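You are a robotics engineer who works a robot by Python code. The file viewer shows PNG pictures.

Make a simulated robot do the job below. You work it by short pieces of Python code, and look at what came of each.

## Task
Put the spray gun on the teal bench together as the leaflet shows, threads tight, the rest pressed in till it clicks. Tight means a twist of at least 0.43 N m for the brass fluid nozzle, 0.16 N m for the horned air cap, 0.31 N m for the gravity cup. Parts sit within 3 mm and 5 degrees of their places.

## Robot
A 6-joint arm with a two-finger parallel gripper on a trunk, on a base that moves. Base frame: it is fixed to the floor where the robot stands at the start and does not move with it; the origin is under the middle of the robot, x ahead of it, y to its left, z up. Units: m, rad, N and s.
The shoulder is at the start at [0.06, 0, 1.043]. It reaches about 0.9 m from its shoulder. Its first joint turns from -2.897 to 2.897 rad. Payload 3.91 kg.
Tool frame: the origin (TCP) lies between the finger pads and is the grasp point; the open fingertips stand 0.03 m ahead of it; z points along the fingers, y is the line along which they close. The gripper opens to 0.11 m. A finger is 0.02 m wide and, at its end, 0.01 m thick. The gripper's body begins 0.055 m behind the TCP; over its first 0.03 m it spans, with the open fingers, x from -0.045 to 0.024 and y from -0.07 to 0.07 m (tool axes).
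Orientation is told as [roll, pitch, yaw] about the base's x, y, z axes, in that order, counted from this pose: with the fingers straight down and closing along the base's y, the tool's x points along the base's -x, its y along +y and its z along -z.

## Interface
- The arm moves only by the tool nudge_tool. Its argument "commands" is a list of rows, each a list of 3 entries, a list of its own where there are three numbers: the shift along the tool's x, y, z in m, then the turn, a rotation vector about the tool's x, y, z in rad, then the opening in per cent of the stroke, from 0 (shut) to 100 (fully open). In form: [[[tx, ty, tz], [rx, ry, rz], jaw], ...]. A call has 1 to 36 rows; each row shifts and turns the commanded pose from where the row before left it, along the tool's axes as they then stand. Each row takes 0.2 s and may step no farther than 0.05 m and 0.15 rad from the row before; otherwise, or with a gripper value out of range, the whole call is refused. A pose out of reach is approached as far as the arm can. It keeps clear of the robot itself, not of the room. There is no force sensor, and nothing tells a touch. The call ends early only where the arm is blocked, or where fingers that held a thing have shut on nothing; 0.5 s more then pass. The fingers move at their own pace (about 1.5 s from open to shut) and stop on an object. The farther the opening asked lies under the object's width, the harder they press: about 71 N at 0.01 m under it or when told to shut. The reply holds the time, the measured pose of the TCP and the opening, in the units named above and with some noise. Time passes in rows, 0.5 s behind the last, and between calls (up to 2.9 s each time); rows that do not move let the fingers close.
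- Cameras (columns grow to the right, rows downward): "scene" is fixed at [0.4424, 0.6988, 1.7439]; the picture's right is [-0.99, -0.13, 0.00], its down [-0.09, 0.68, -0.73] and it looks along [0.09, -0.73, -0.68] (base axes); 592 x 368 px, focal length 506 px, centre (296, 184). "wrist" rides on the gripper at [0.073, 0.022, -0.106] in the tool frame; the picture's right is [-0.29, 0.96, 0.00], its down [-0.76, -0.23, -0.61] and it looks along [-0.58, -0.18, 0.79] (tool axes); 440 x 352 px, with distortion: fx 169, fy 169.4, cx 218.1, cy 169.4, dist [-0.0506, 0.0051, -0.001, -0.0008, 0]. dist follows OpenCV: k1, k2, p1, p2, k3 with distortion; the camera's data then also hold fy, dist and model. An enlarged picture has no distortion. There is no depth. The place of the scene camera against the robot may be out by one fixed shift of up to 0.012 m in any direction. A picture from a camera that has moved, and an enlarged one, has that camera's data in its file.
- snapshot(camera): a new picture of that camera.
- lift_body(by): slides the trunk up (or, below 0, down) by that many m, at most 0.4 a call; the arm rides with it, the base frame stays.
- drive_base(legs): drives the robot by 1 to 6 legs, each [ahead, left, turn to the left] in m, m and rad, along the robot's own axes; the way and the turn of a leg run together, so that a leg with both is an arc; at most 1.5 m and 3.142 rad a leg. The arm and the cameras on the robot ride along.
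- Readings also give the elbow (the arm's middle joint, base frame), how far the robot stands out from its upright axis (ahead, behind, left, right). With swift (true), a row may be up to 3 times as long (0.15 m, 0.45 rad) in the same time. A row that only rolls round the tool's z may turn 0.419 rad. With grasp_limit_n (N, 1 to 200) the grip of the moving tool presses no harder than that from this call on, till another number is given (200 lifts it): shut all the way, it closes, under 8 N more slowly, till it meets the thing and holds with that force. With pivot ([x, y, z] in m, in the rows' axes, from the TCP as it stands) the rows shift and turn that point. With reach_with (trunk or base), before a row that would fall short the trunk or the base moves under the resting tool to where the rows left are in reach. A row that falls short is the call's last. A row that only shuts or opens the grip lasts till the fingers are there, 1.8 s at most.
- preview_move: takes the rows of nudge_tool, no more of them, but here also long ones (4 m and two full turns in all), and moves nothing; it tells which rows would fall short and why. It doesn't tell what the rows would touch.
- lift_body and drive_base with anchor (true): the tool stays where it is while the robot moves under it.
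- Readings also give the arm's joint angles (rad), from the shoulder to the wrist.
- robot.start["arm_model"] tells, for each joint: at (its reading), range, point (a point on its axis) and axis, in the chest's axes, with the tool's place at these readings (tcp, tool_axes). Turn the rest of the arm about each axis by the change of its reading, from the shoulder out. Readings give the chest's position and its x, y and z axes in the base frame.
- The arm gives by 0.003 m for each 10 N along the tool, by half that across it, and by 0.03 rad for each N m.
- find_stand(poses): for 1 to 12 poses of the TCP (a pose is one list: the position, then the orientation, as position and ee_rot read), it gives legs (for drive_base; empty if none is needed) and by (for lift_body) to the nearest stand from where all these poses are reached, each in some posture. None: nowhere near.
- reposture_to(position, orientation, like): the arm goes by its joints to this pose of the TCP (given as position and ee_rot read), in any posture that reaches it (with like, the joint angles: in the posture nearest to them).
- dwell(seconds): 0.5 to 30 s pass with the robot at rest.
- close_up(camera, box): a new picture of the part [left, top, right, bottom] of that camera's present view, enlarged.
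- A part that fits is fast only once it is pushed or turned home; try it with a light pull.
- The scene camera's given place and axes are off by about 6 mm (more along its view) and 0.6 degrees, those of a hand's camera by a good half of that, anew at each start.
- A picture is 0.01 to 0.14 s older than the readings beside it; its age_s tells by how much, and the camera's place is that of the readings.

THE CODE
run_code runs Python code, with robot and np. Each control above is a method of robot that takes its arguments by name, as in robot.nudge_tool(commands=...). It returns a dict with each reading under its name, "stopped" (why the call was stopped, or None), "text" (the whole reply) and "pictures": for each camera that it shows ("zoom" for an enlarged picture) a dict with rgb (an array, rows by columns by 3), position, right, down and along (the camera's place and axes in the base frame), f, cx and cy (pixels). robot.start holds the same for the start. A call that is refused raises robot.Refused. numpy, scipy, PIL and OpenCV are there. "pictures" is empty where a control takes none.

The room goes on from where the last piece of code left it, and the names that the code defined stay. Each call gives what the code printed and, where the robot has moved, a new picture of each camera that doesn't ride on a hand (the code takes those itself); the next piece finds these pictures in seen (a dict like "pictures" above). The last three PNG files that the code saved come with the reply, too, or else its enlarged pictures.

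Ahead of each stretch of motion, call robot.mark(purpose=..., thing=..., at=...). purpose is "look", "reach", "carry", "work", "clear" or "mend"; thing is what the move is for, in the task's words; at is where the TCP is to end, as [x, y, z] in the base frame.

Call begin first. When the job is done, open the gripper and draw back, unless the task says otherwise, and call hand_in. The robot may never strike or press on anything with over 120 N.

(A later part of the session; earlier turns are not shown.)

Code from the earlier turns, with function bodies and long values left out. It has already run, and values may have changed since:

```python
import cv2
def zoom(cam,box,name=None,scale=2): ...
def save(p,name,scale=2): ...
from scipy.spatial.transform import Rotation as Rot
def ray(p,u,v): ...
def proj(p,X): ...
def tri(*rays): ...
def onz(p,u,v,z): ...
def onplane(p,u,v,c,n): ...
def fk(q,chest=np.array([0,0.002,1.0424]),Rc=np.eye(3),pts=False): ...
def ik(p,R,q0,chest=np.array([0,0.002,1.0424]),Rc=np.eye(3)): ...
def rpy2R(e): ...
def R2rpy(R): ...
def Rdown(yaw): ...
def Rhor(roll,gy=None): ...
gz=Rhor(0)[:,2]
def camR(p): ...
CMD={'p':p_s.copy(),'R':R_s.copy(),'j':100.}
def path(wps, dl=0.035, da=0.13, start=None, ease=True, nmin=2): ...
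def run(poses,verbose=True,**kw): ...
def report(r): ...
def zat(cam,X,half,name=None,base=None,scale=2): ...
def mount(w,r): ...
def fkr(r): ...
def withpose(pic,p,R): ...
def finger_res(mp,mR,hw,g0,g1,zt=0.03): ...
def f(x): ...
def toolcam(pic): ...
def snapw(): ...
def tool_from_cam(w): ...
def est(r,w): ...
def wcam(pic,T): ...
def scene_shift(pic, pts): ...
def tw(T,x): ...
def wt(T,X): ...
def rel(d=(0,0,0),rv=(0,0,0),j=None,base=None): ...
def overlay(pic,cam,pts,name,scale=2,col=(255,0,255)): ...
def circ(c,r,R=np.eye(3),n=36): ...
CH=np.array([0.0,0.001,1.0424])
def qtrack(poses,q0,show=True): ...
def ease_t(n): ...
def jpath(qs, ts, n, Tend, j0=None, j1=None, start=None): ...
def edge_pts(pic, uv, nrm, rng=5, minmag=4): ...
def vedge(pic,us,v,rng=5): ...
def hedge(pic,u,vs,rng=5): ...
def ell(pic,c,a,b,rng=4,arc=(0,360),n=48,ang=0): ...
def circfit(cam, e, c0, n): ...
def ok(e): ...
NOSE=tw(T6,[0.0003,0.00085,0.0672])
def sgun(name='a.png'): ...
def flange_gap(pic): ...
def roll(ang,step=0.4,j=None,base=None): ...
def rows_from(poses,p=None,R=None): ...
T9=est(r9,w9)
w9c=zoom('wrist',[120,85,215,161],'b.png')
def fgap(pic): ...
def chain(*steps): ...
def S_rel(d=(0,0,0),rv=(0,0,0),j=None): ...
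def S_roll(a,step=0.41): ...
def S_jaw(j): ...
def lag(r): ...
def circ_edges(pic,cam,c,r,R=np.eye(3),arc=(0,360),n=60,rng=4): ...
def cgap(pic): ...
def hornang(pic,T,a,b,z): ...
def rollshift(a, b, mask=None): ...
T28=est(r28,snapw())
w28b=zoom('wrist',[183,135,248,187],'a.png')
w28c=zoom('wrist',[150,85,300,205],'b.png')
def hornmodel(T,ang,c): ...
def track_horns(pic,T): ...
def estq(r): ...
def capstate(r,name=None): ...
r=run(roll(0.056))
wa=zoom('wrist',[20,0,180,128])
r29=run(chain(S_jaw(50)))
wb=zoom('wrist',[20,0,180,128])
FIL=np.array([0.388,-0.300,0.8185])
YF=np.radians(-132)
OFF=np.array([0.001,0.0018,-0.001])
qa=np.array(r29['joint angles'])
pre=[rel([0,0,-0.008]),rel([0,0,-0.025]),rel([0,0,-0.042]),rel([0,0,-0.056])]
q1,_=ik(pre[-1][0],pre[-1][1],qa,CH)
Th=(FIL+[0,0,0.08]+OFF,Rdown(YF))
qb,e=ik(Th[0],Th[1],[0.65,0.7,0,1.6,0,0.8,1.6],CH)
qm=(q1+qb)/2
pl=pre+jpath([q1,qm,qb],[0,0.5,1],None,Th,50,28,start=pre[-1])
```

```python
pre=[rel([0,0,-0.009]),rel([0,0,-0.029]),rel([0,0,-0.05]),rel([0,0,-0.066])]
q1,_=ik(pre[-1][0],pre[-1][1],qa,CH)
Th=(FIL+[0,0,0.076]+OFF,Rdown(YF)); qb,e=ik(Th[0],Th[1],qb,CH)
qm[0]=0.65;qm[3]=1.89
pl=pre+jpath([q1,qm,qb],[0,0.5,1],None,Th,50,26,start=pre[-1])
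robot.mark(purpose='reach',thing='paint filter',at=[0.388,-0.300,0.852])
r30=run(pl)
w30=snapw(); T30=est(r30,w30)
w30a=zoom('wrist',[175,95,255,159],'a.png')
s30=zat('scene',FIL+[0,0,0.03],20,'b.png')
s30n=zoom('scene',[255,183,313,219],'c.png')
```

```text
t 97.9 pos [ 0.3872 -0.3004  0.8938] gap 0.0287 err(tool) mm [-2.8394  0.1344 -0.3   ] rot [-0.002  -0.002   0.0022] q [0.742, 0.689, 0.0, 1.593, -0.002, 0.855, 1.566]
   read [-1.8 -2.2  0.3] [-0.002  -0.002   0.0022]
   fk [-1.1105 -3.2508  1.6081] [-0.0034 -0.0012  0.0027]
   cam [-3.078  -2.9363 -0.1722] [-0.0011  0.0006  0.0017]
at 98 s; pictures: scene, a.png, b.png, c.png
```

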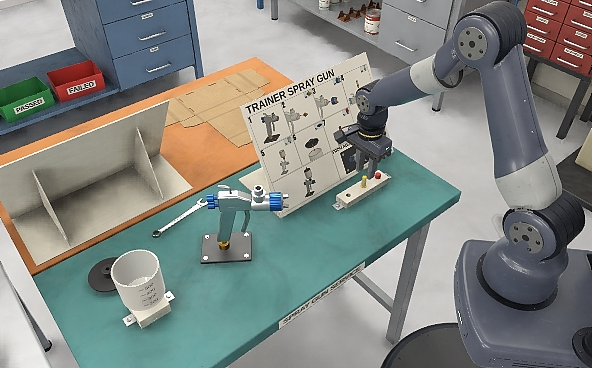

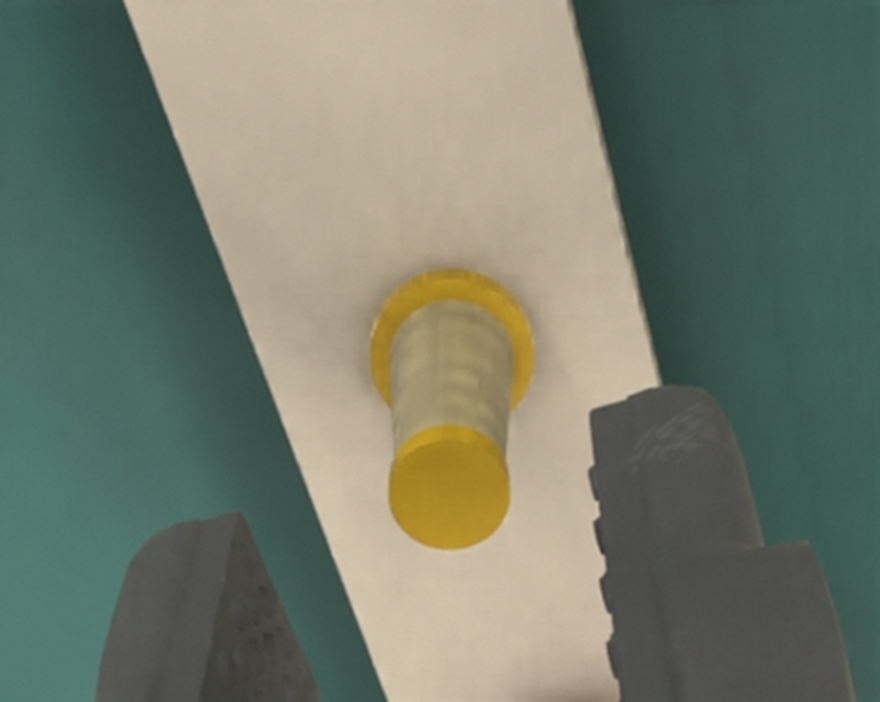

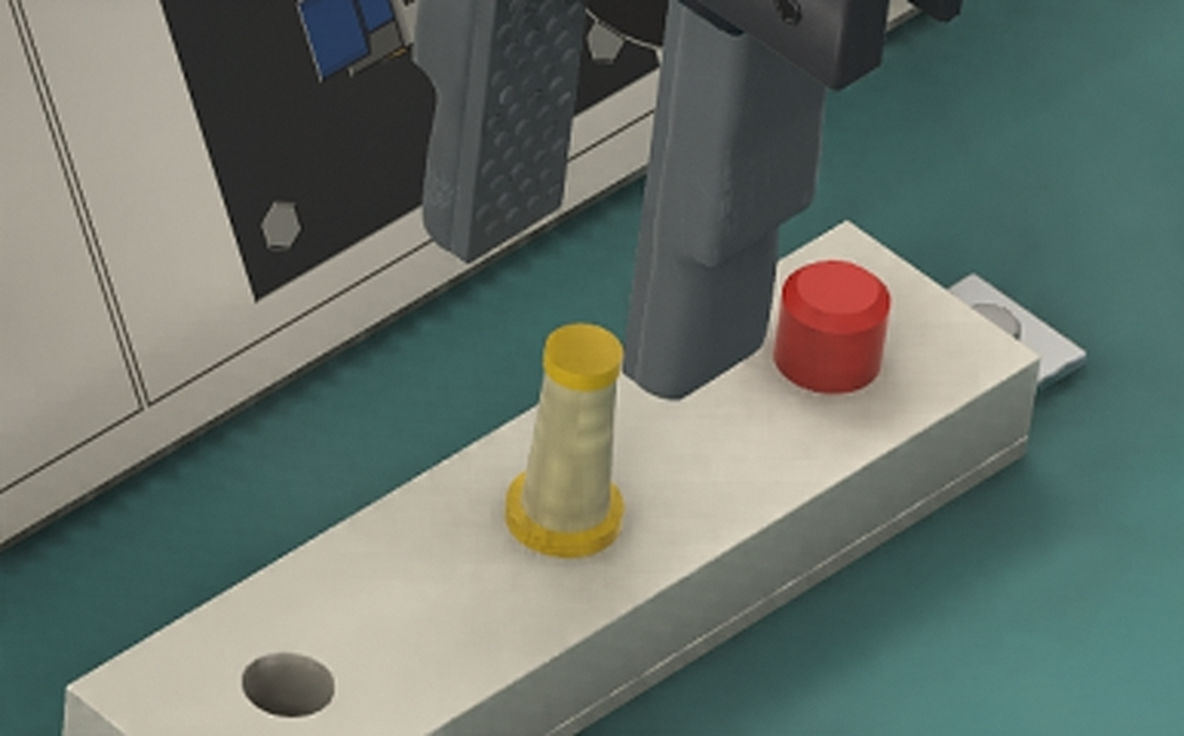

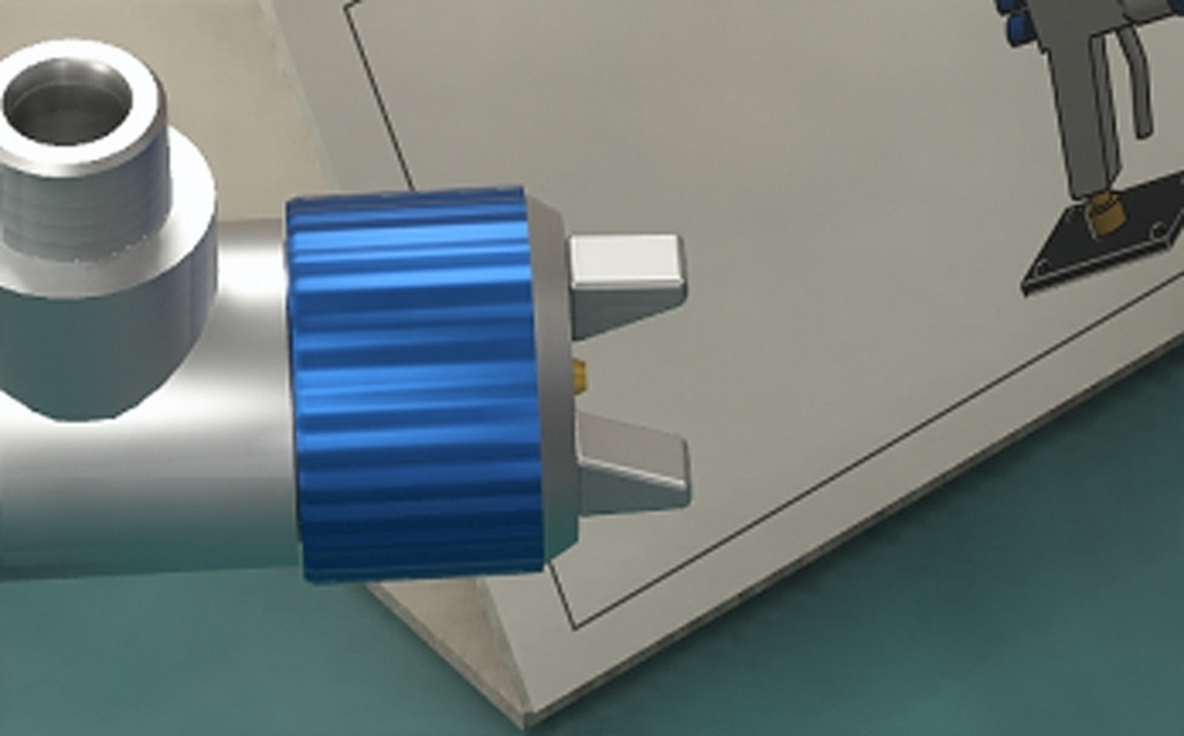

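```python
sh=scene_shift(s30,[((470,262),tw(T30,[0.0097,0.0147,0.03])),((562,207),tw(T30,[-0.0097,0.0147,0.03]))]); print(sh*1000)
S30=withpose(s30,s30['position']+sh.mean(0),camR(s30))
Xt,e=tri(ray(S30,584/2,349/2),ray(wcam(w30a,T30),449.5/2,494/2)); ct=wt(T30,Xt); print(Xt,e,ct*1000)
Xf,e=tri(ray(S30,564.5/2,505/2),ray(wcam(w30a,T30),451.5/2,358/2)); cf=wt(T30,Xf); print(Xf,e,cf*1000)
PLUG=onz(S30,837/2,289/2,Xf[2]+0.0095); print('plug',PLUG)
c=(ct+cf)/2
if np.linalg.norm(c[:2])<0.004 and 0.069<cf[2]<0.076:
    r31=run(path([rel([c[0],c[1],cf[2]-0.0312],j=19)],dl=0.014))
    w31=snapw(); T31=est(r31,w31)
    w31a=zoom('wrist',[178,122,253,182],'a.png')
    overlay(w31a,toolcam(w31a),np.r_[circ([0,0,0.0312],0.0086),circ([0,0,0.0312-(cf[2]-ct[2])],0.0057)],'a.png',col=(255,0,0))
    s31=zat('scene',FIL+[0,0,0.02],18,'b.png')
```

```text
[[-2.6983 -0.5924  0.7821]
 [-3.0732 -0.9155  1.2228]]
[ 0.387  -0.3011  0.852 ] [np.float64(0.0001742820447018541), np.float64(0.00017428204470192743)] [-0.0135 -0.0176 42.0407]
[ 0.3869 -0.3012  0.8215] [np.float64(2.9122205976007294e-05), np.float64(2.912220597586841e-05)] [-0.1972 -0.1196 72.5571]
plug [ 0.3491 -0.3427  0.831 ]
t 99.4 pos [ 0.3877 -0.2998  0.8526] gap 0.0211 err(tool) mm [-1.9536  0.1731 -0.4572] rot [ 0.001  -0.002   0.0012] q [0.738, 0.778, 0.0, 1.602, -0.002, 0.761, 1.566]
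   read [-1.1785 -1.5676  0.4572] [ 0.001  -0.002   0.0012]
   fk [ 0.4412 -1.9823  1.4041] [ 0.0006 -0.0011 -0.0014]
   cam [-3.2277 -1.8007  0.8899] [ 0.0019 -0.0012 -0.0008]
at 99 s; pictures: scene, a.png, b.png
```

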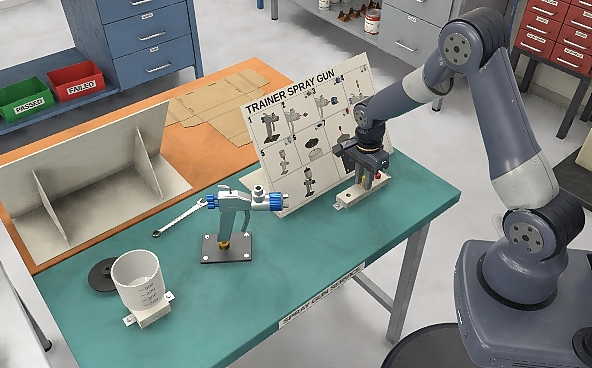

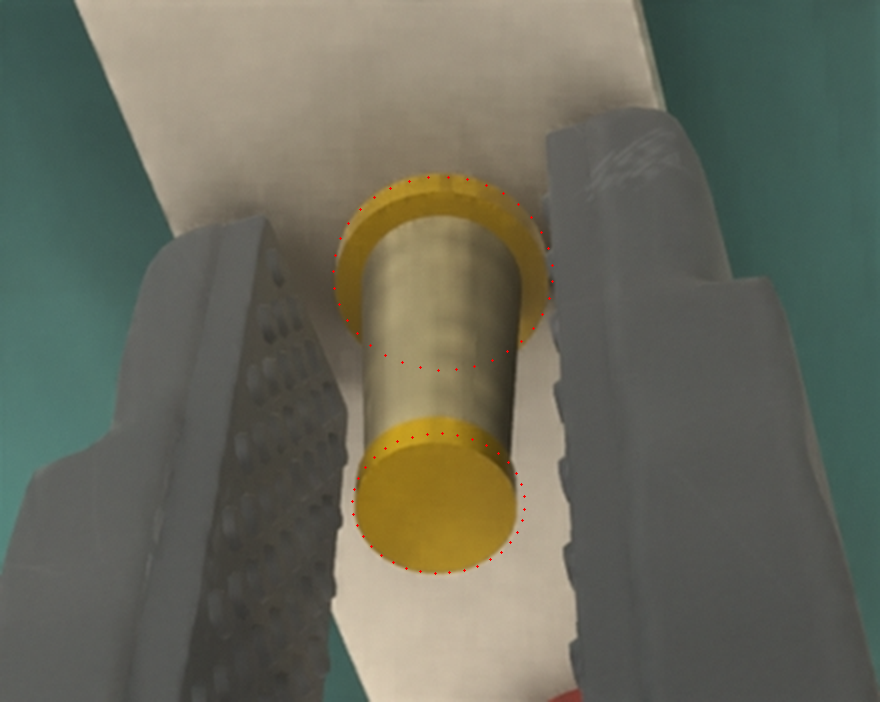

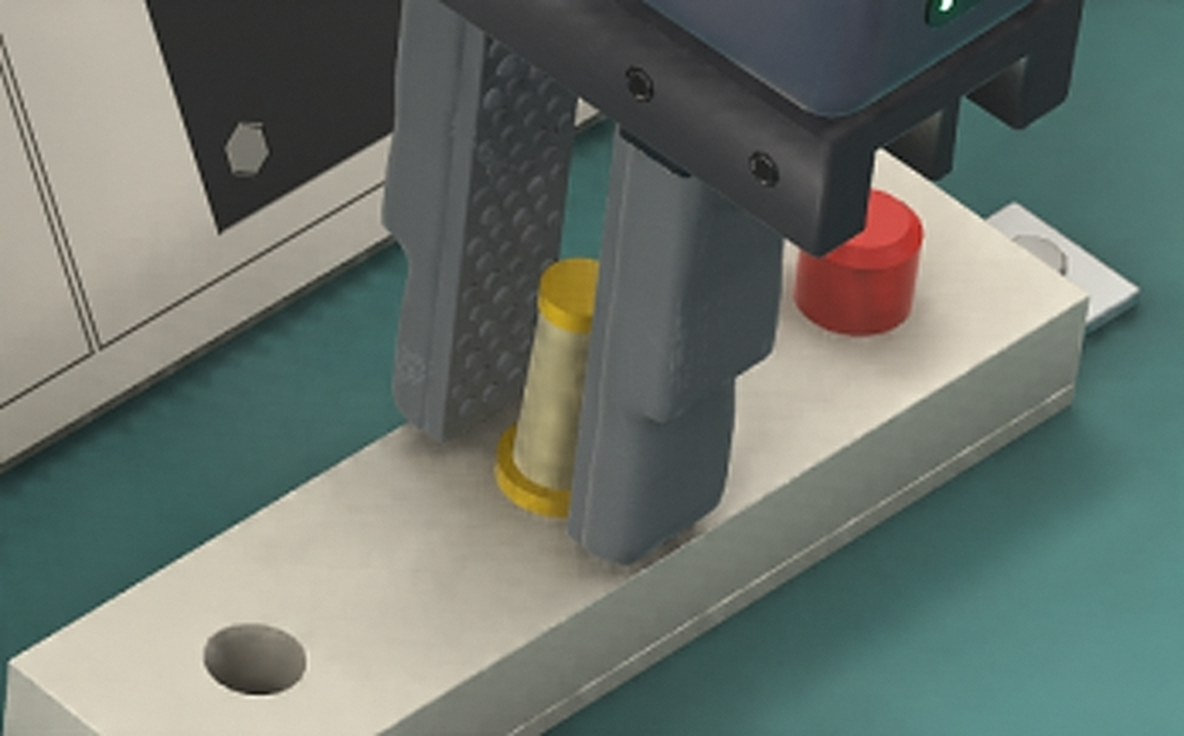

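```python
r32=run(chain(S_jaw(0)),grasp_limit_n=30)
w32a=zoom('wrist',[178,122,253,182],'c.png')
INL=NOSE+0.0335*gz+[0,0,0.045]; print(INL)
if 0.009<r32['finger_gap']<0.0145:
    robot.mark(purpose='carry',thing='paint filter',at=(INL+[0,0,0.034]).tolist())
    OFF=np.array([0.0015,0.002,-0.001]); p0=CMD['p'].copy(); R=Rdown(YF)
    pl=path([(p0+[0,0,0.025],R,0),(p0+[0.03,0.03,0.10],R,0),([0.53,-0.165,1.055],R,0),(INL+[0,0,0.062]+OFF,R,0)],dl=0.036)
    print(np.array([x[0] for x in pl]))
    r33=run(pl)
    w33=snapw(); T33=est(r33,w33)
    w33a=zoom('wrist',[165,95,270,179],'a.png')
    w33b=zat('wrist',INL,29,None,w33)
    s33=zat('scene',INL+[0,0,0.018],17,'b.png')
```

```text
t 100.7 pos [ 0.3877 -0.3002  0.8529] gap 0.0111 err(tool) mm [-2.2508  0.4408 -0.7572] rot [ 0.003  -0.004   0.0012] q [0.74, 0.78, 0.0, 1.6, -0.003, 0.764, 1.567]
[ 0.6223 -0.0755  0.9951]
[[ 0.3889 -0.2982  0.8664]
 [ 0.3908 -0.2963  0.8932]
 [ 0.4032 -0.2838  0.9251]
 [ 0.4193 -0.2679  0.9528]
 [ 0.4362 -0.2517  0.9786]
 [ 0.4563 -0.2332  1.0049]
 [ 0.4784 -0.2129  1.0283]
 [ 0.5017 -0.1915  1.046 ]
 [ 0.5252 -0.1696  1.0546]
 [ 0.5487 -0.1471  1.0554]
 [ 0.5733 -0.1232  1.0558]
 [ 0.5988 -0.0982  1.056 ]
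 [ 0.6158 -0.0813  1.0561]
 [ 0.6238 -0.0735  1.0561]]
t 104.0 pos [ 0.6235 -0.0753  1.0564] gap 0.0111 err(tool) mm [-1.5769  1.0123 -0.3056] rot [ 0.005  -0.006   0.0002] q [0.131, 0.787, 0.0, 0.869, 0.0, 1.491, 2.173]
   read [-0.3029 -1.8492  0.3056] [ 0.005  -0.006   0.0002]
   fk [ 0.1736 -2.0374  0.595 ] [ 0.0056 -0.0034  0.0001]
   cam [-1.6473 -1.4676  0.8806] [ 0.0038 -0.0039  0.0006]
at 104 s; pictures: scene, c.png, a.png, b.png
```

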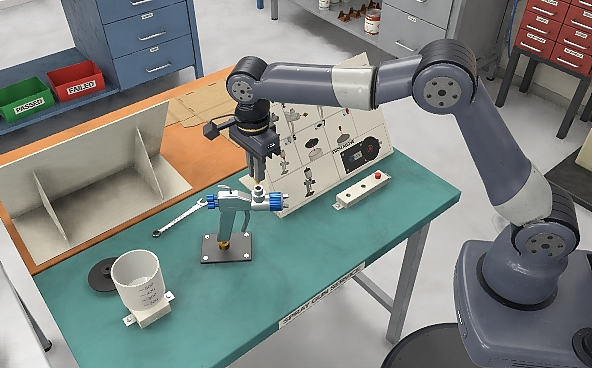

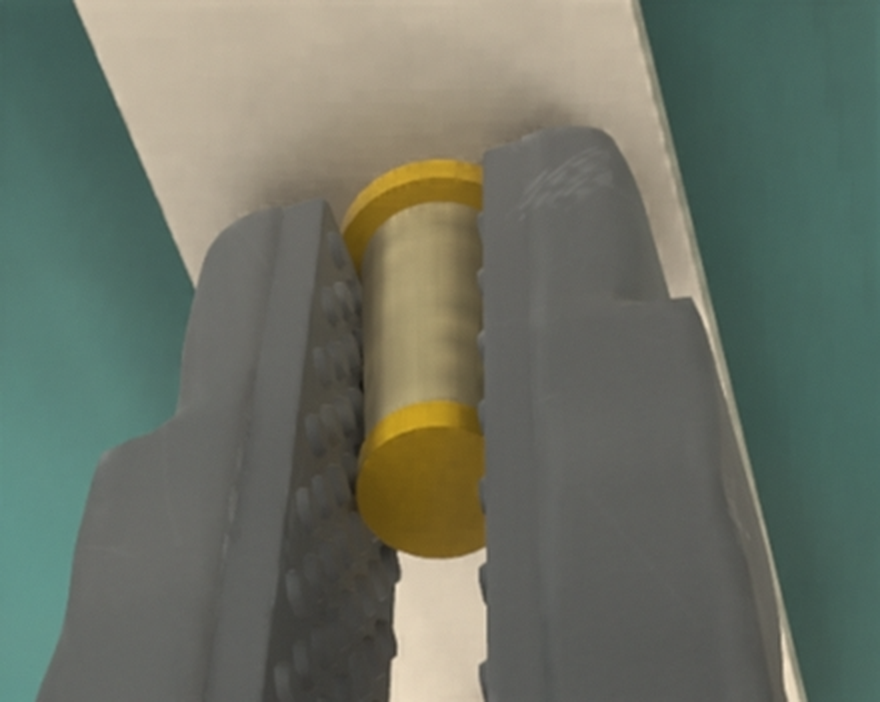

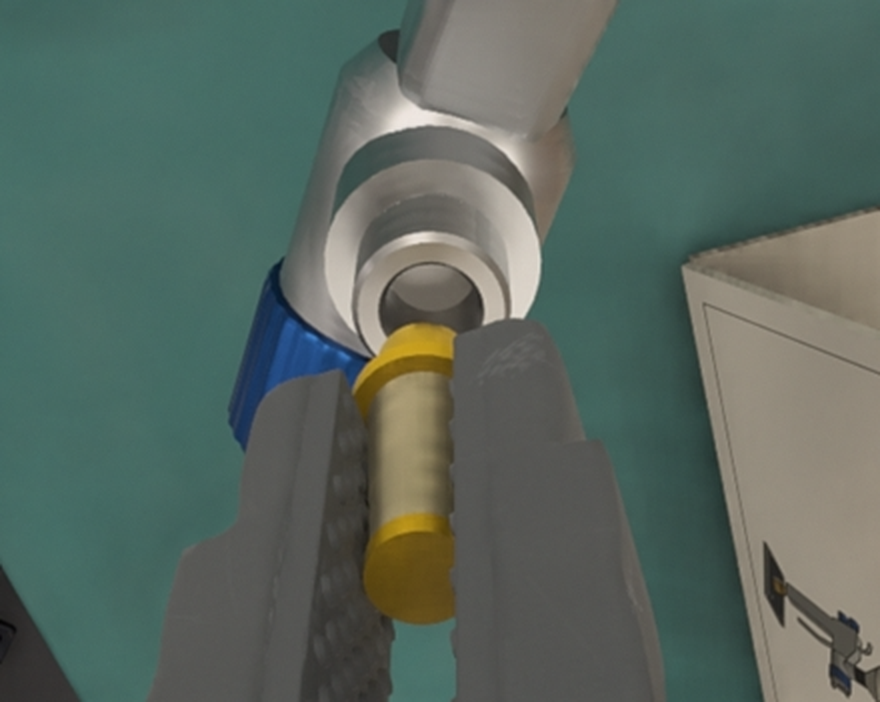

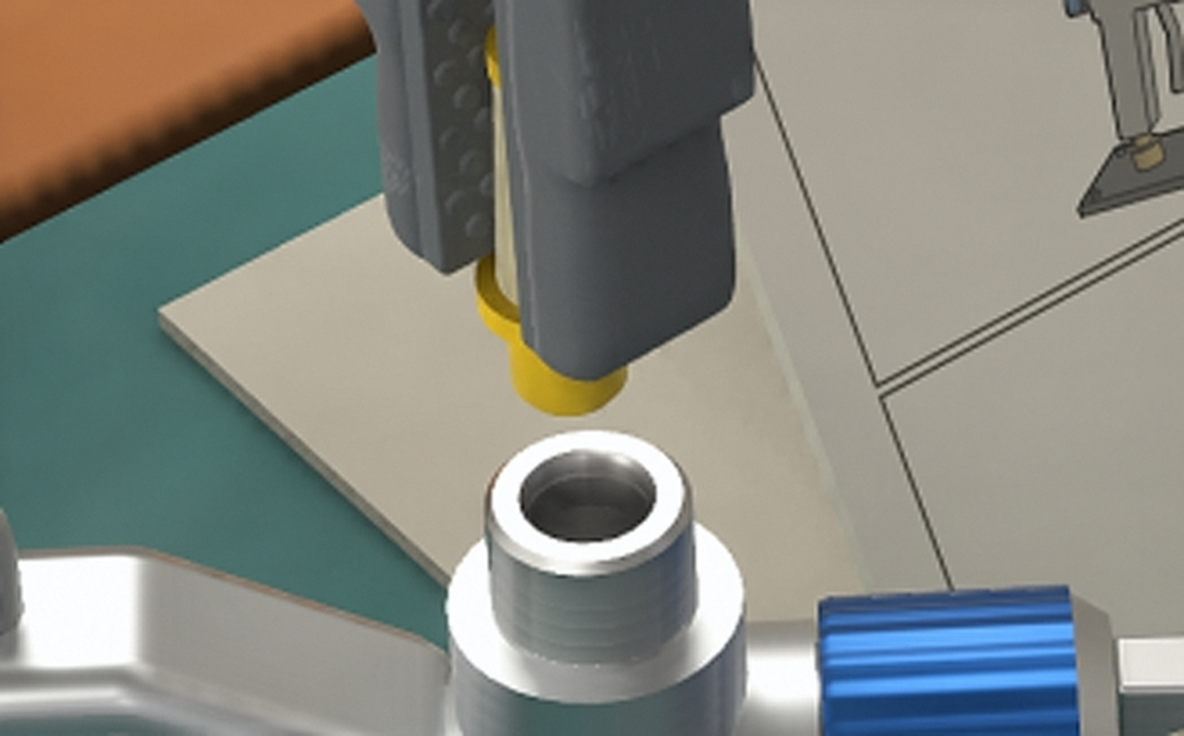

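```python
sh=scene_shift(s33,[((446,274),tw(T33,[0.0097,0.0061,0.03])),((522,340),tw(T33,[0.0097,-0.0061,0.03]))]); print(sh*1000)
S33=withpose(s33,s33['position']+sh.mean(0),camR(s33))
tc=toolcam(w33a)
e=ell(w33a,(431.5,310),51.5,48,3,arc=(160,370))
ci,ri,_=circfit(tc,e,[0,0,0.0615],[0,0,1]); print(ci*1000,ri)
uv=proj(tc,ci)[0]
Xi,er=tri(ray(S33,588.5/2,496/2),ray(wcam(w33a,T33),*uv)); print('inlet',Xi,er,wt(T33,Xi)*1000)
for z in (0.043,0.044,0.045):
    print('stub',wt(T33,onplane(S33,570/2,379/2,tw(T33,[0,0,z]),T33[1][:,2]))*1000)
overlay(w33b,toolcam(w33b),np.r_[circ([0,0,0.0312],0.0083),circ([0,0,0.0342],0.0083),circ([0,0,0.044],0.0058),circ(ci,ri)],'a.png',col=(255,0,0))
overlay(s33,S33,np.r_[circ(tw(T33,[0,0,0.0312]),0.0083),circ(tw(T33,[0,0,0.044]),0.0058),circ(tw(T33,[0,0,0.0007]),0.0055),circ(tw(T33,[0,0,0.0615]),0.007)],'b.png',col=(255,0,0))
```

```text
[[-2.0478 -0.627   0.1203]
 [-1.9787 -0.7675  0.3061]]
[-0.6778  0.3066 61.5   ] 0.006755850000260298
inlet [ 0.6223 -0.0761  0.9945] [np.float64(1.7011996106193054e-05), np.float64(1.7011996106321715e-05)] [-1.0083  0.2015 62.2068]
stub [ 1.6536 -2.0975 43.    ]
stub [ 1.04   -1.1998 44.    ]
stub [ 0.4264 -0.3021 45.    ]
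at 104 s; pictures: a.png, b.png
```

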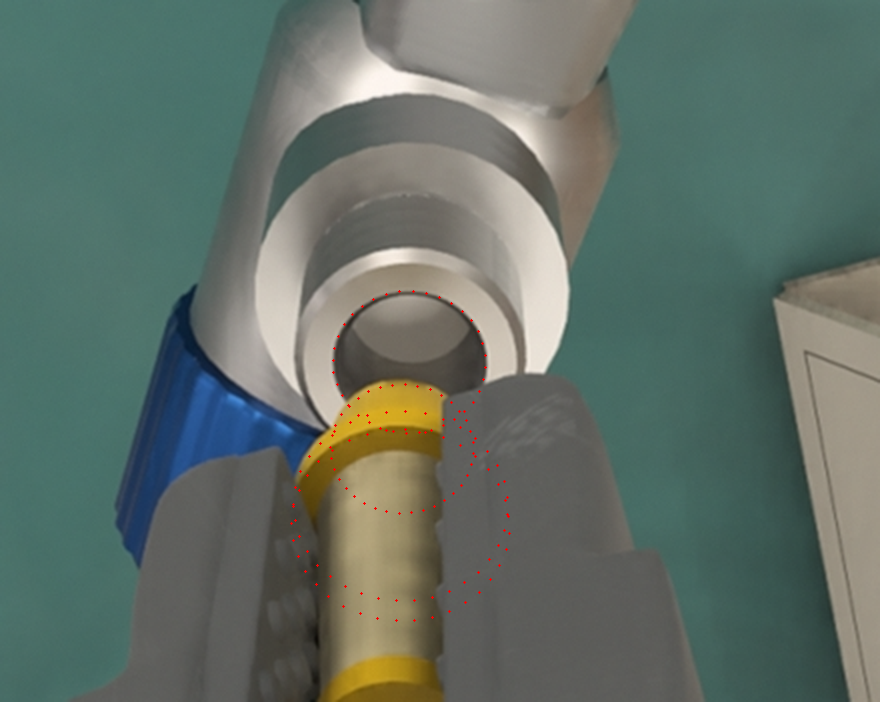

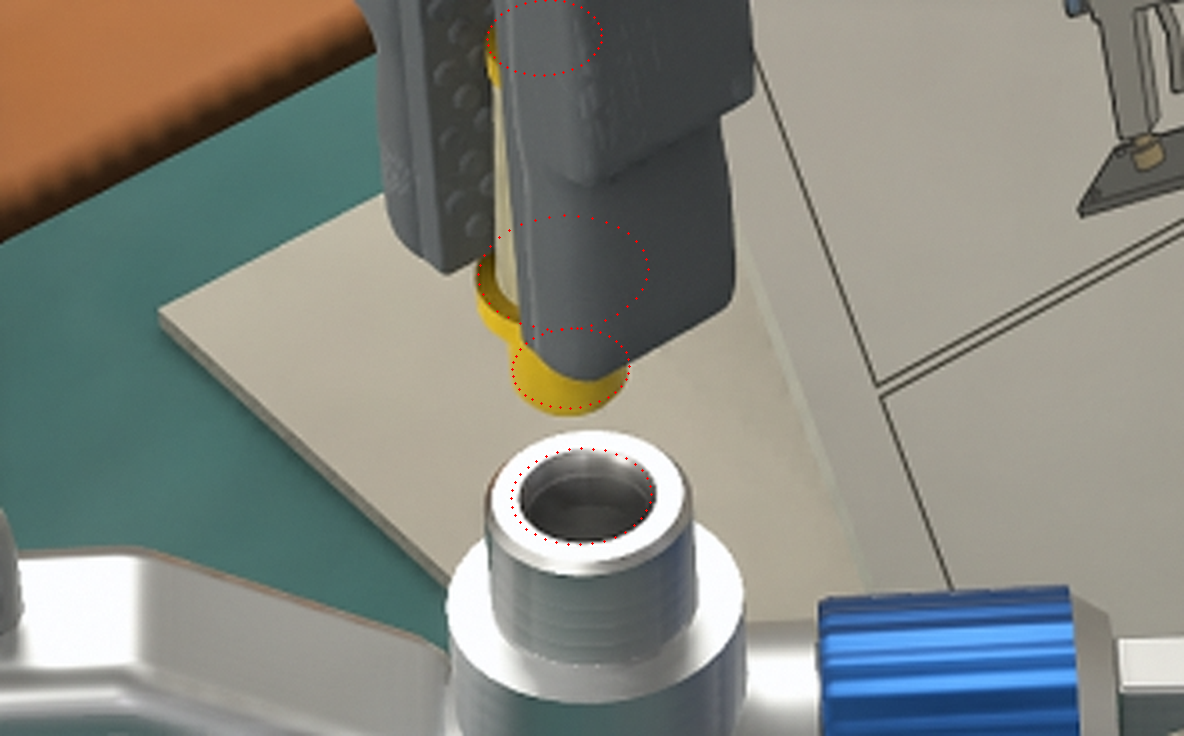

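```python
robot.mark(purpose='work',thing='paint filter',at=(INL+[0,0,0.034]).tolist())
a=rel([-0.0011,0.0003,0.0],[-0.002,0.002,0])
r34=run([rel([0,0,z],base=a) for z in (0.004,0.010,0.0145,0.018,0.021,0.024,0.027,0.029,0.031)])
w34=snapw(); T34=est(r34,w34); print('descent',(T33[0]-T34[0])*1000)
w34a=zoom('wrist',[178,110,253,170],'a.png')
s34=zat('scene',INL+[0,0,0.018],17,'b.png')
```

```text
t 106.0 pos [ 0.6225 -0.0747  1.0285] gap 0.0111 err(tool) mm [-0.7553 -0.4875 -3.408 ] rot [ 0.      0.     -0.0008] q [0.134, 0.799, 0.0, 0.934, 0.0, 1.407, 2.169]
   read [-0.8773 -0.2356  3.4055] [ 0.      0.     -0.0008]
   fk [-1.6733 -0.8984  3.8692] [ 0.0014 -0.0011 -0.0009]
   cam [ 0.2393 -0.8686  3.4873] [-0.0001  0.0003 -0.0007]
descent [ 0.6038 -0.1036 28.0062]
at 106 s; pictures: scene, a.png, b.png
```

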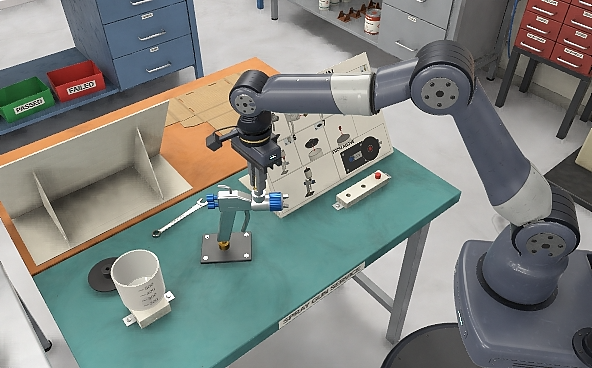

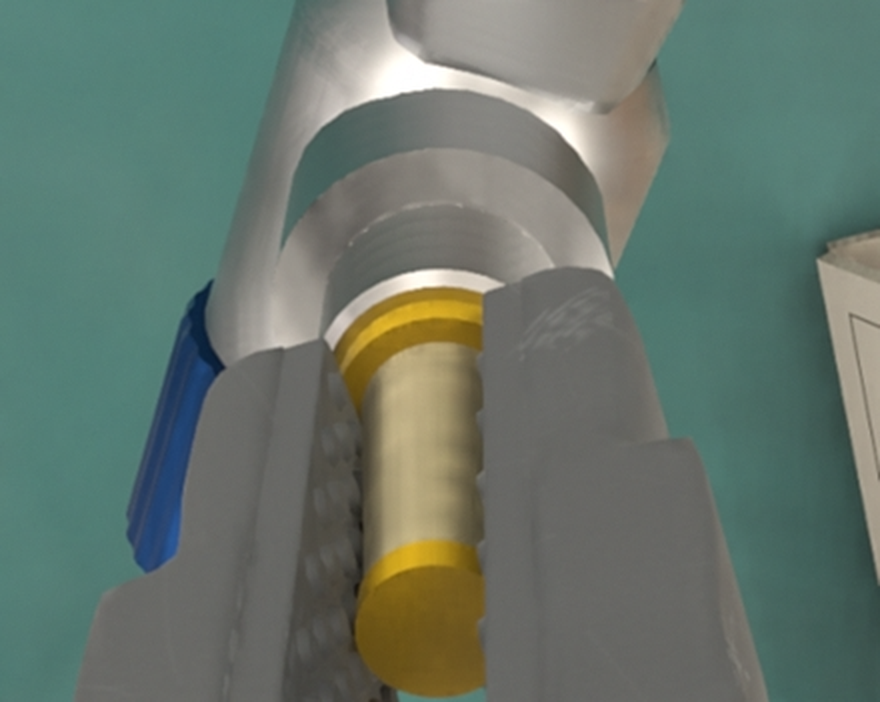

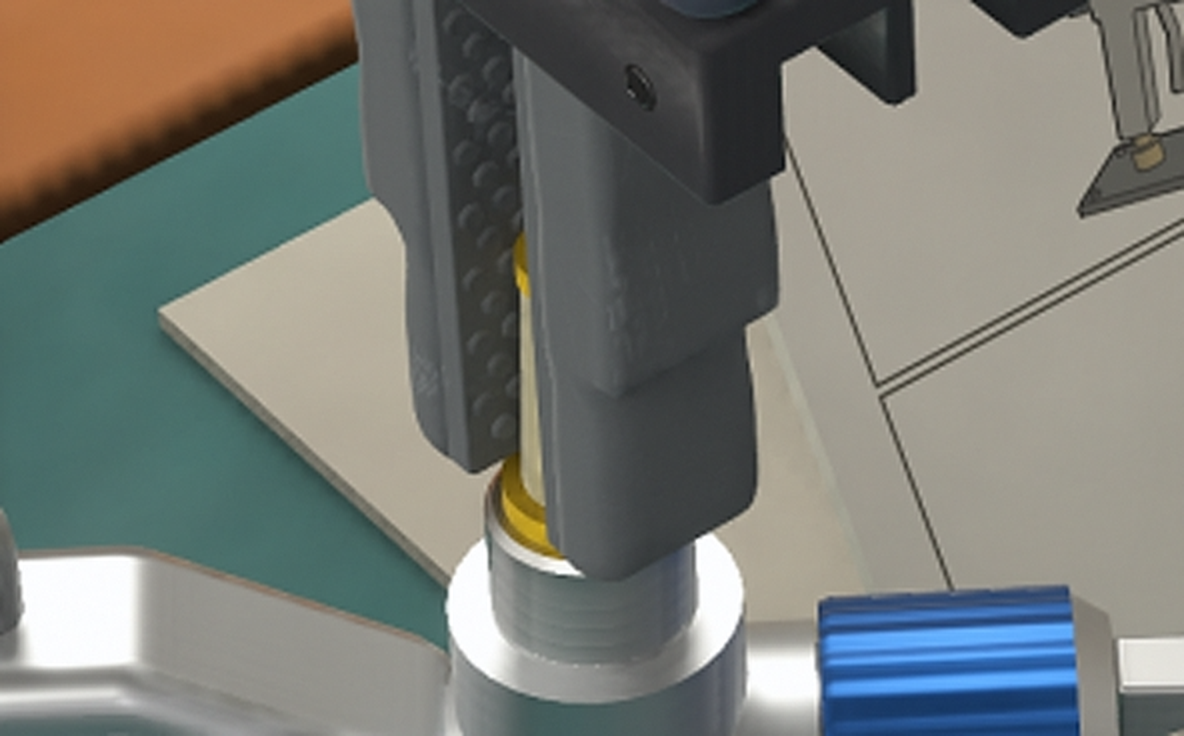

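```python
def shift(a,b,box):
    l,t,r_,bt=[x*2 for x in box]; G=[cv2.resize(x['rgb'],None,fx=4,fy=4,interpolation=cv2.INTER_CUBIC) for x in(a,b)]
    m=100; l0,t0=max(l-m,0),max(t-m,0)
    s=cv2.matchTemplate(G[1][t0:bt+m,l0:r_+m],G[0][t:bt,l:r_],cv2.TM_CCOEFF_NORMED); _,sc,_,p=cv2.minMaxLoc(s)
    return (p[0]+l0-l)/2,(p[1]+t0-t)/2,round(sc,3)
r35=run([rel([0,0,z]) for z in (0.002,0.004)]); T35=est(r35,snapw())
s35=zat('scene',INL+[0,0,0.018],17,'a.png'); print('finger',shift(s34,s35,(420,250,500,450)),'filter',shift(s34,s35,(508,225,530,300)))
r36=run([rel([0,0,z]) for z in (-0.004,-0.007,-0.0082)]); T36=est(r36,snapw())
s36=zat('scene',INL+[0,0,0.018],17,'b.png'); print('finger',shift(s34,s36,(420,250,500,450)),'filter',shift(s34,s36,(508,225,530,300)))
w36a=zoom('wrist',[178,110,253,170],'c.png')
```

```text
t 106.6 pos [ 0.6224 -0.0747  1.0285] gap 0.0111 err(tool) mm [-0.8222 -0.5618 -7.4083] rot [-0.002   0.     -0.0008] q [0.134, 0.801, 0.0, 0.934, 0.0, 1.405, 2.169]
   read [-0.9886 -0.2362  7.4055] [-0.002   0.     -0.0008]
   fk [-2.0996 -1.4494  6.8465] [ 0.001  -0.0008 -0.0009]
   cam [ 0.118  -0.9139  7.4872] [-0.0015  0.0013 -0.0011]
finger (0.5, 0.0, 0.995) filter (0.5, 0.0, 0.992)
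t 107.4 pos [ 0.6225 -0.0747  1.0285] gap 0.0111 err(tool) mm [-0.7553 -0.4875  0.792 ] rot [ 0.001  -0.002  -0.0008] q [0.134, 0.799, 0.0, 0.934, 0.0, 1.408, 2.169]
   read [-0.8655 -0.235  -0.7945] [ 0.001  -0.002  -0.0008]
   fk [-0.67   -1.5691 -0.6873] [ 0.0026 -0.0019 -0.0009]
   cam [ 0.2182 -0.8867 -0.7235] [ 0.001  -0.0005 -0.0012]
finger (0.0, 0.0, 0.997) filter (-0.5, -0.5, 0.989)
at 107 s; pictures: scene, a.png, b.png, c.png
```

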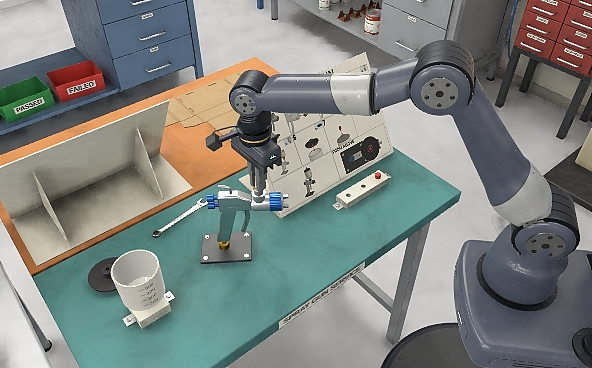

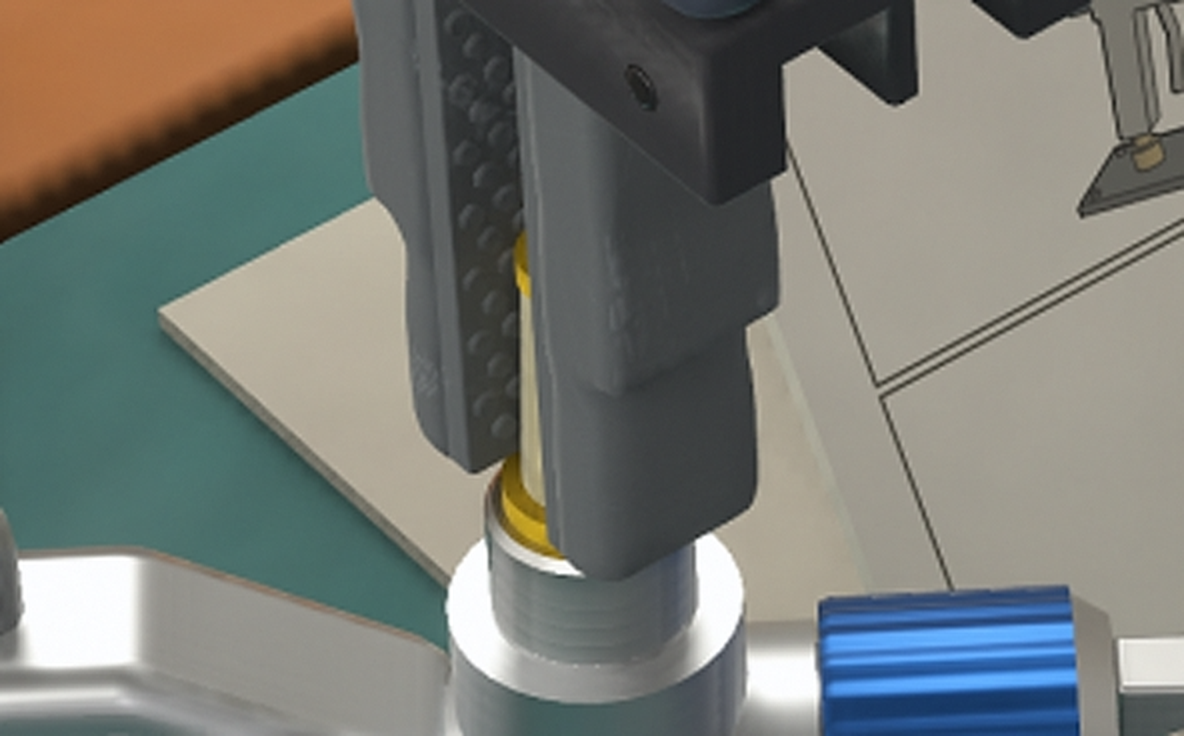

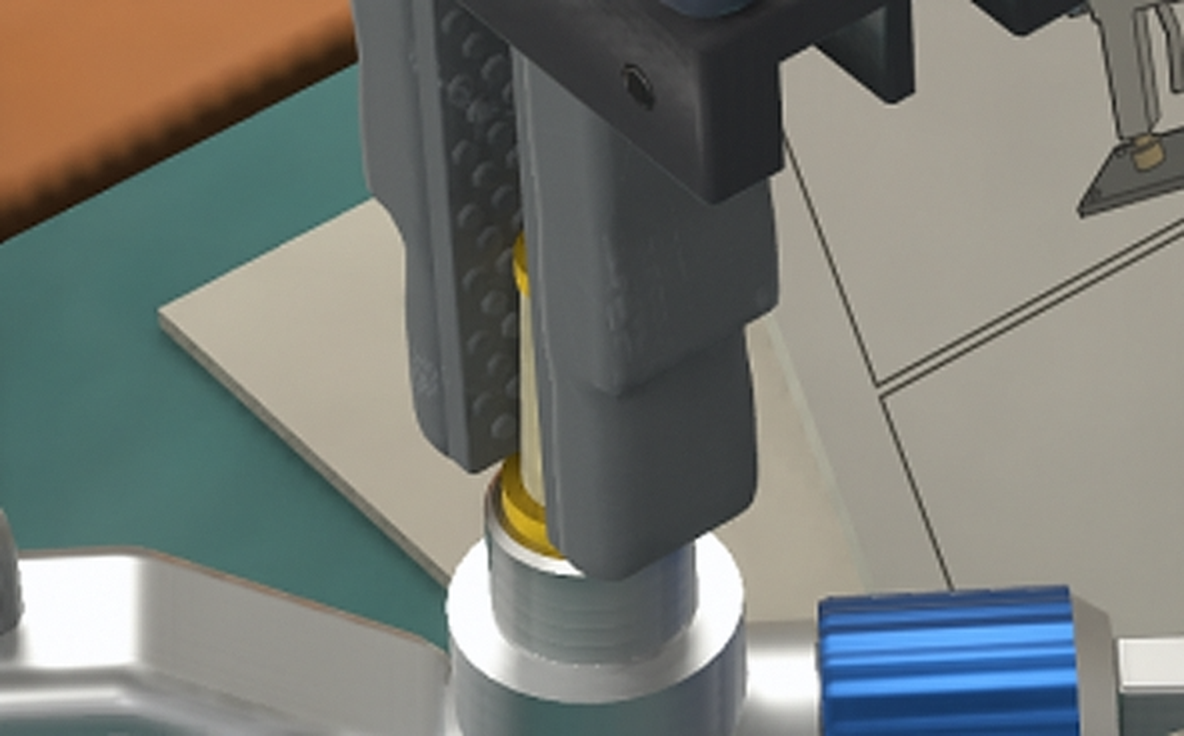

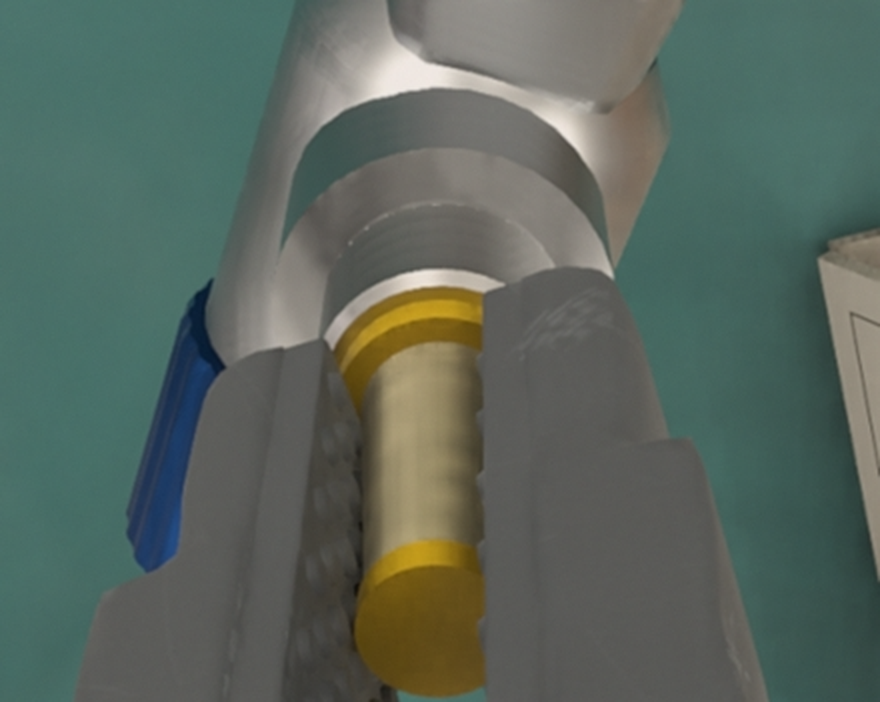

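```python
SH=np.array([-0.0018,-0.0006,0.0003])
def scam(pic,sh=None): return withpose(pic,pic['position']+(SH if sh is None else sh),camR(pic))
z7=zoom('scene',[80,240,185,335])
Z7=scam(z7); W9=wcam(w9c,T9)
# rim centre first guess
Xr,e=tri(ray(Z7,611/2,219/2),ray(W9,312/2,122/2)); print(Xr,e)
e=circ_edges(z7,Z7,Xr,0.043,arc=(200,360),rng=5); print(circfit(Z7,e,Xr,[0,0,1]))
for nm,a,b in [('holder corner',(880,497),(393,597)),('bolt',(869,432),(537,625)),('tab',(921,447),(517,661))]:
    print(nm,tri(ray(Z7,a[0]/2,a[1]/2),ray(W9,b[0]/2,b[1]/2)))
def cupmodel(c,R=0.043): return np.r_[circ(c,R),circ(c,R-0.003),circ(c-[0,0,0.085],R),circ(c-[0,0,0.11],0.016)]
LID=onz(Z7,398/2,222/2,0.832); print(LID)
overlay(z7,Z7,np.r_[cupmodel(Xr),circ(LID,0.012),circ(LID-[0,0,0.018],0.012),circ(LID-[0,0,0.018],0.045)],'a.png',col=(255,0,0))
overlay(w9c,W9,np.r_[cupmodel(Xr),circ(LID-[0,0,0.018],0.045)],'b.png',col=(255,0,0))
overlay(w28c,wcam(w28c,T28),np.r_[circ(LID,0.012),circ(LID-[0,0,0.018],0.045)],'c.png',3,col=(255,0,0))
```

```text
[0.8346 0.128  0.942 ] [np.float64(0.00020469970910990675), np.float64(0.00020469970910987198)]
(array([0.835 , 0.1266, 0.942 ]), np.float64(0.04283257442065889), np.float64(5.745279380007379e-05))
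holder corner (array([0.786 , 0.1254, 0.8247]), [np.float64(0.0009509654642726913), np.float64(0.0009509654642726288)])
bolt (array([0.8026, 0.0931, 0.8048]), [np.float64(0.00022918499353179016), np.float64(0.00022918499353185936)])
tab (array([0.7876, 0.0942, 0.802 ]), [np.float64(0.00037191220273808203), np.float64(0.0003719122027379551)])
[0.9496 0.0585 0.832 ]
at 107 s; pictures: a.png, b.png, c.png
```

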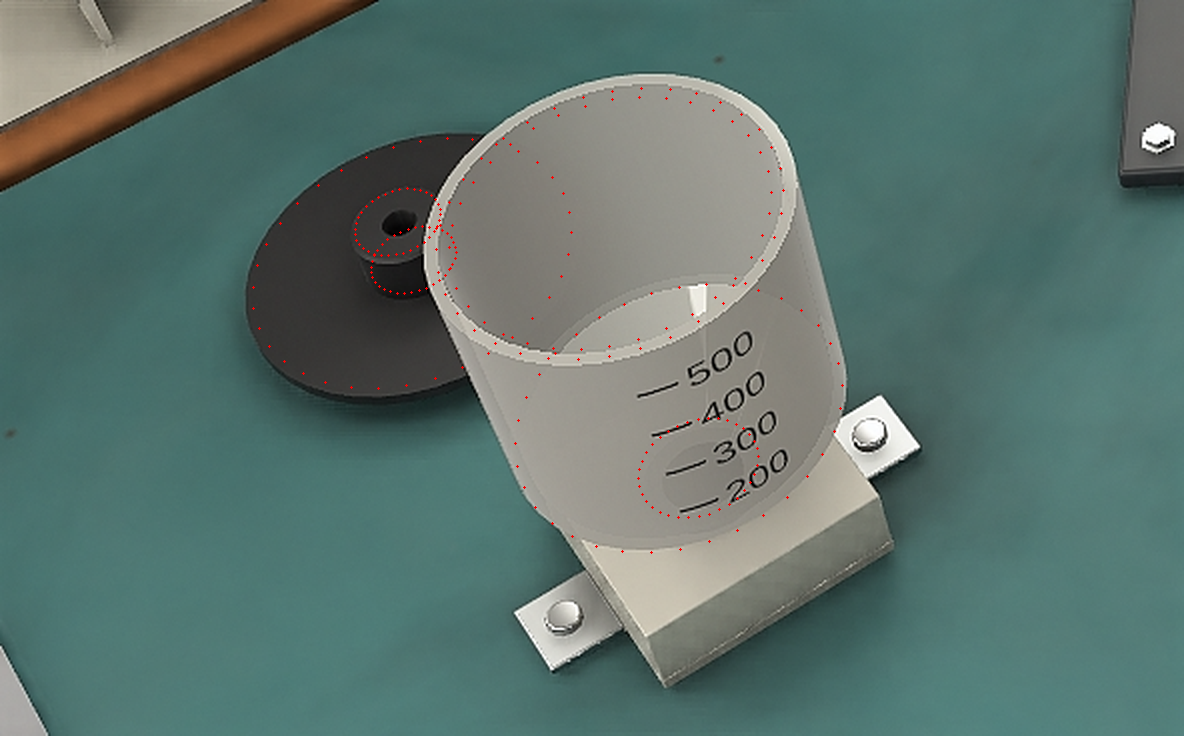

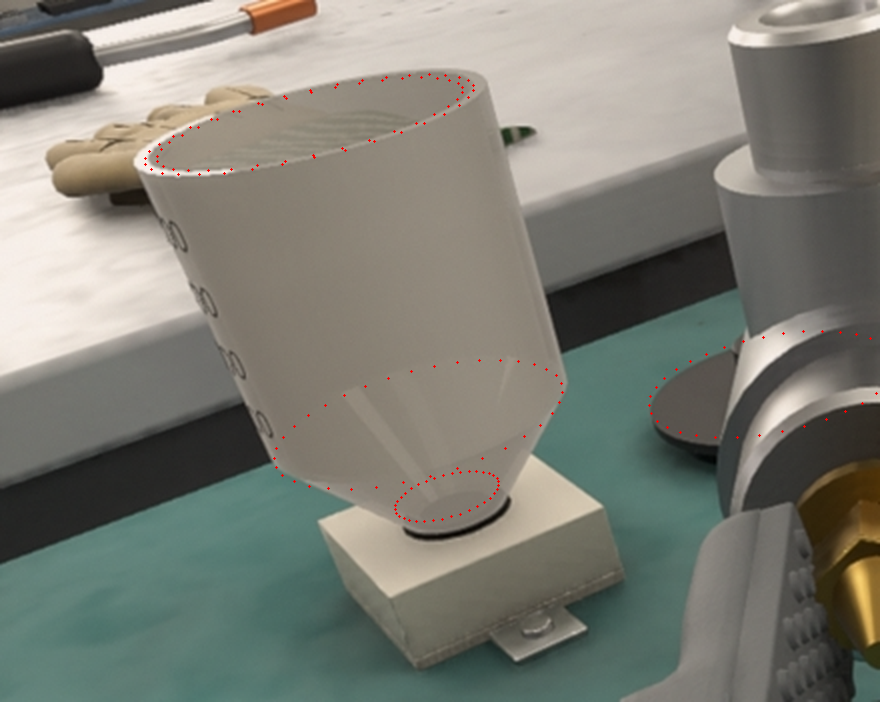

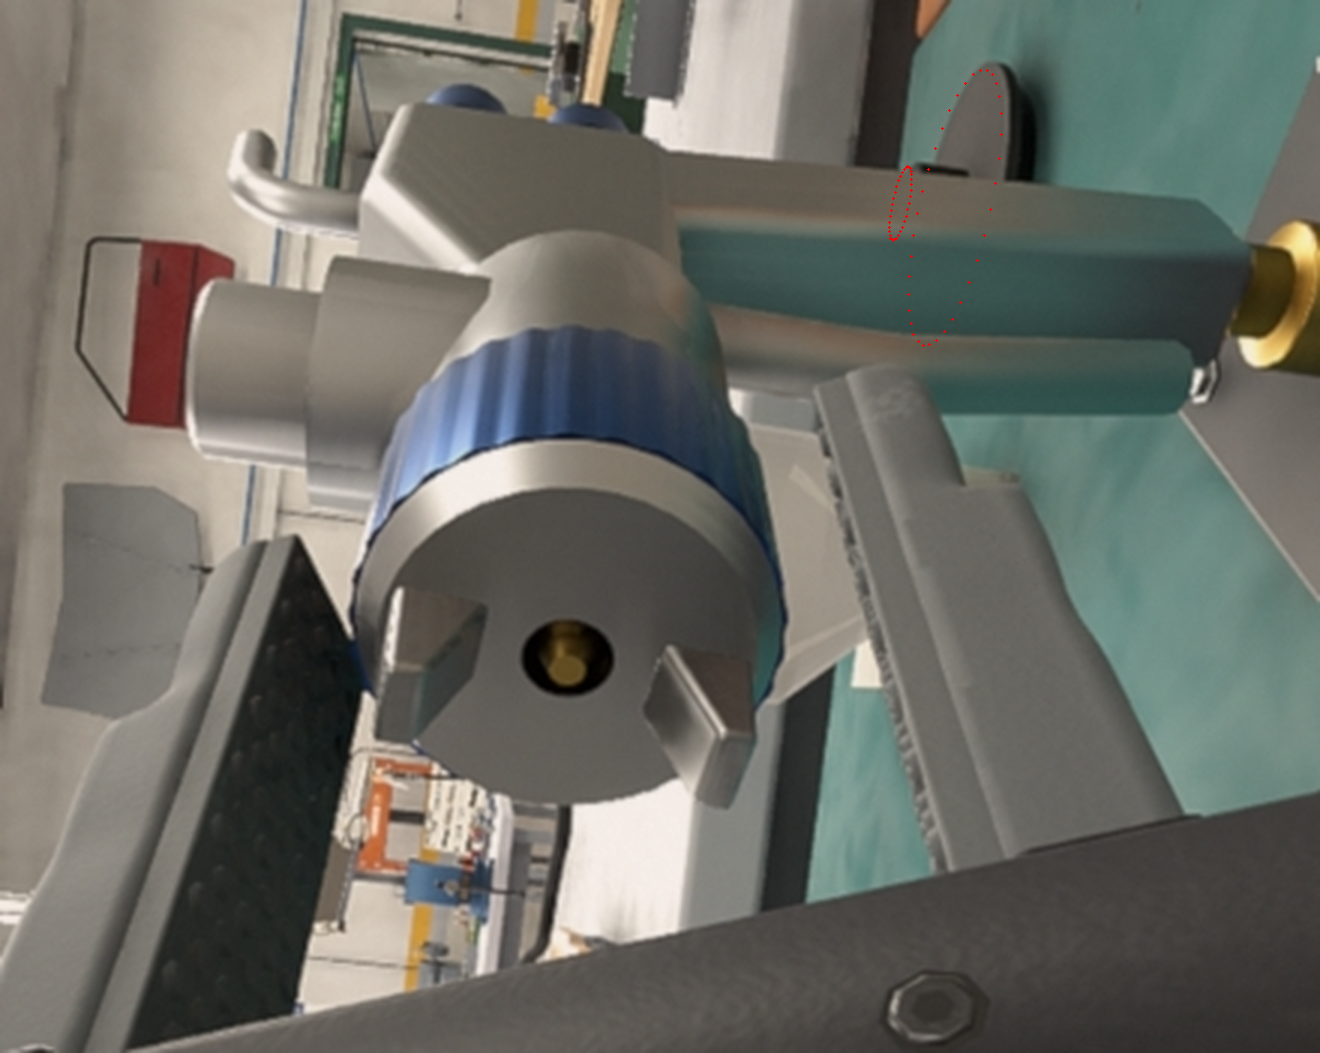

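```python
CUP=np.array([0.835,0.127,0.942]); LID=onz(Z7,398/2,222/2,0.827)
robot.mark(purpose='clear',thing='paint filter',at=(INL+[0,0,0.095]).tolist())
r37=run(chain(S_jaw(22),lambda b:path([rel([0,0,-0.06],j=70,base=b)],dl=0.02,start=b)))
w37=snapw(); T37=est(r37,w37)
w37a=zoom('wrist',[170,80,270,160],'a.png')
s37=zat('scene',INL+[0,0,0.018],17,'b.png')
print(robot.find_stand(poses=[[0.835,0.127,0.93,0,0,-1.0],[0.952,0.055,0.843,0,0,0],[0.349,-0.343,0.85,0,0,-2.3],[0.622,-0.076,1.2,0,0,0]])['text'])
```

```text
t 109.4 pos [ 0.6245 -0.0757  1.0903] gap 0.0771 err(tool) mm [-0.0366  1.7915 -1.0023] rot [ 0.004  -0.005   0.0012] q [0.133, 0.771, 0.0, 0.796, -0.002, 1.576, 2.171]
   read [ 1.304  -1.2261  1.0058] [ 0.004  -0.005   0.0012]
   fk [ 0.9415 -1.4922  1.148 ] [ 0.0032 -0.0049  0.0001]
   cam [ 0.9848 -1.8691 -0.6633] [ 0.0015 -0.0039 -0.0006]
legs: [[0.375, 0.075, 0.0]]
by: 0.1
at 109 s; pictures: scene, a.png, b.png
```

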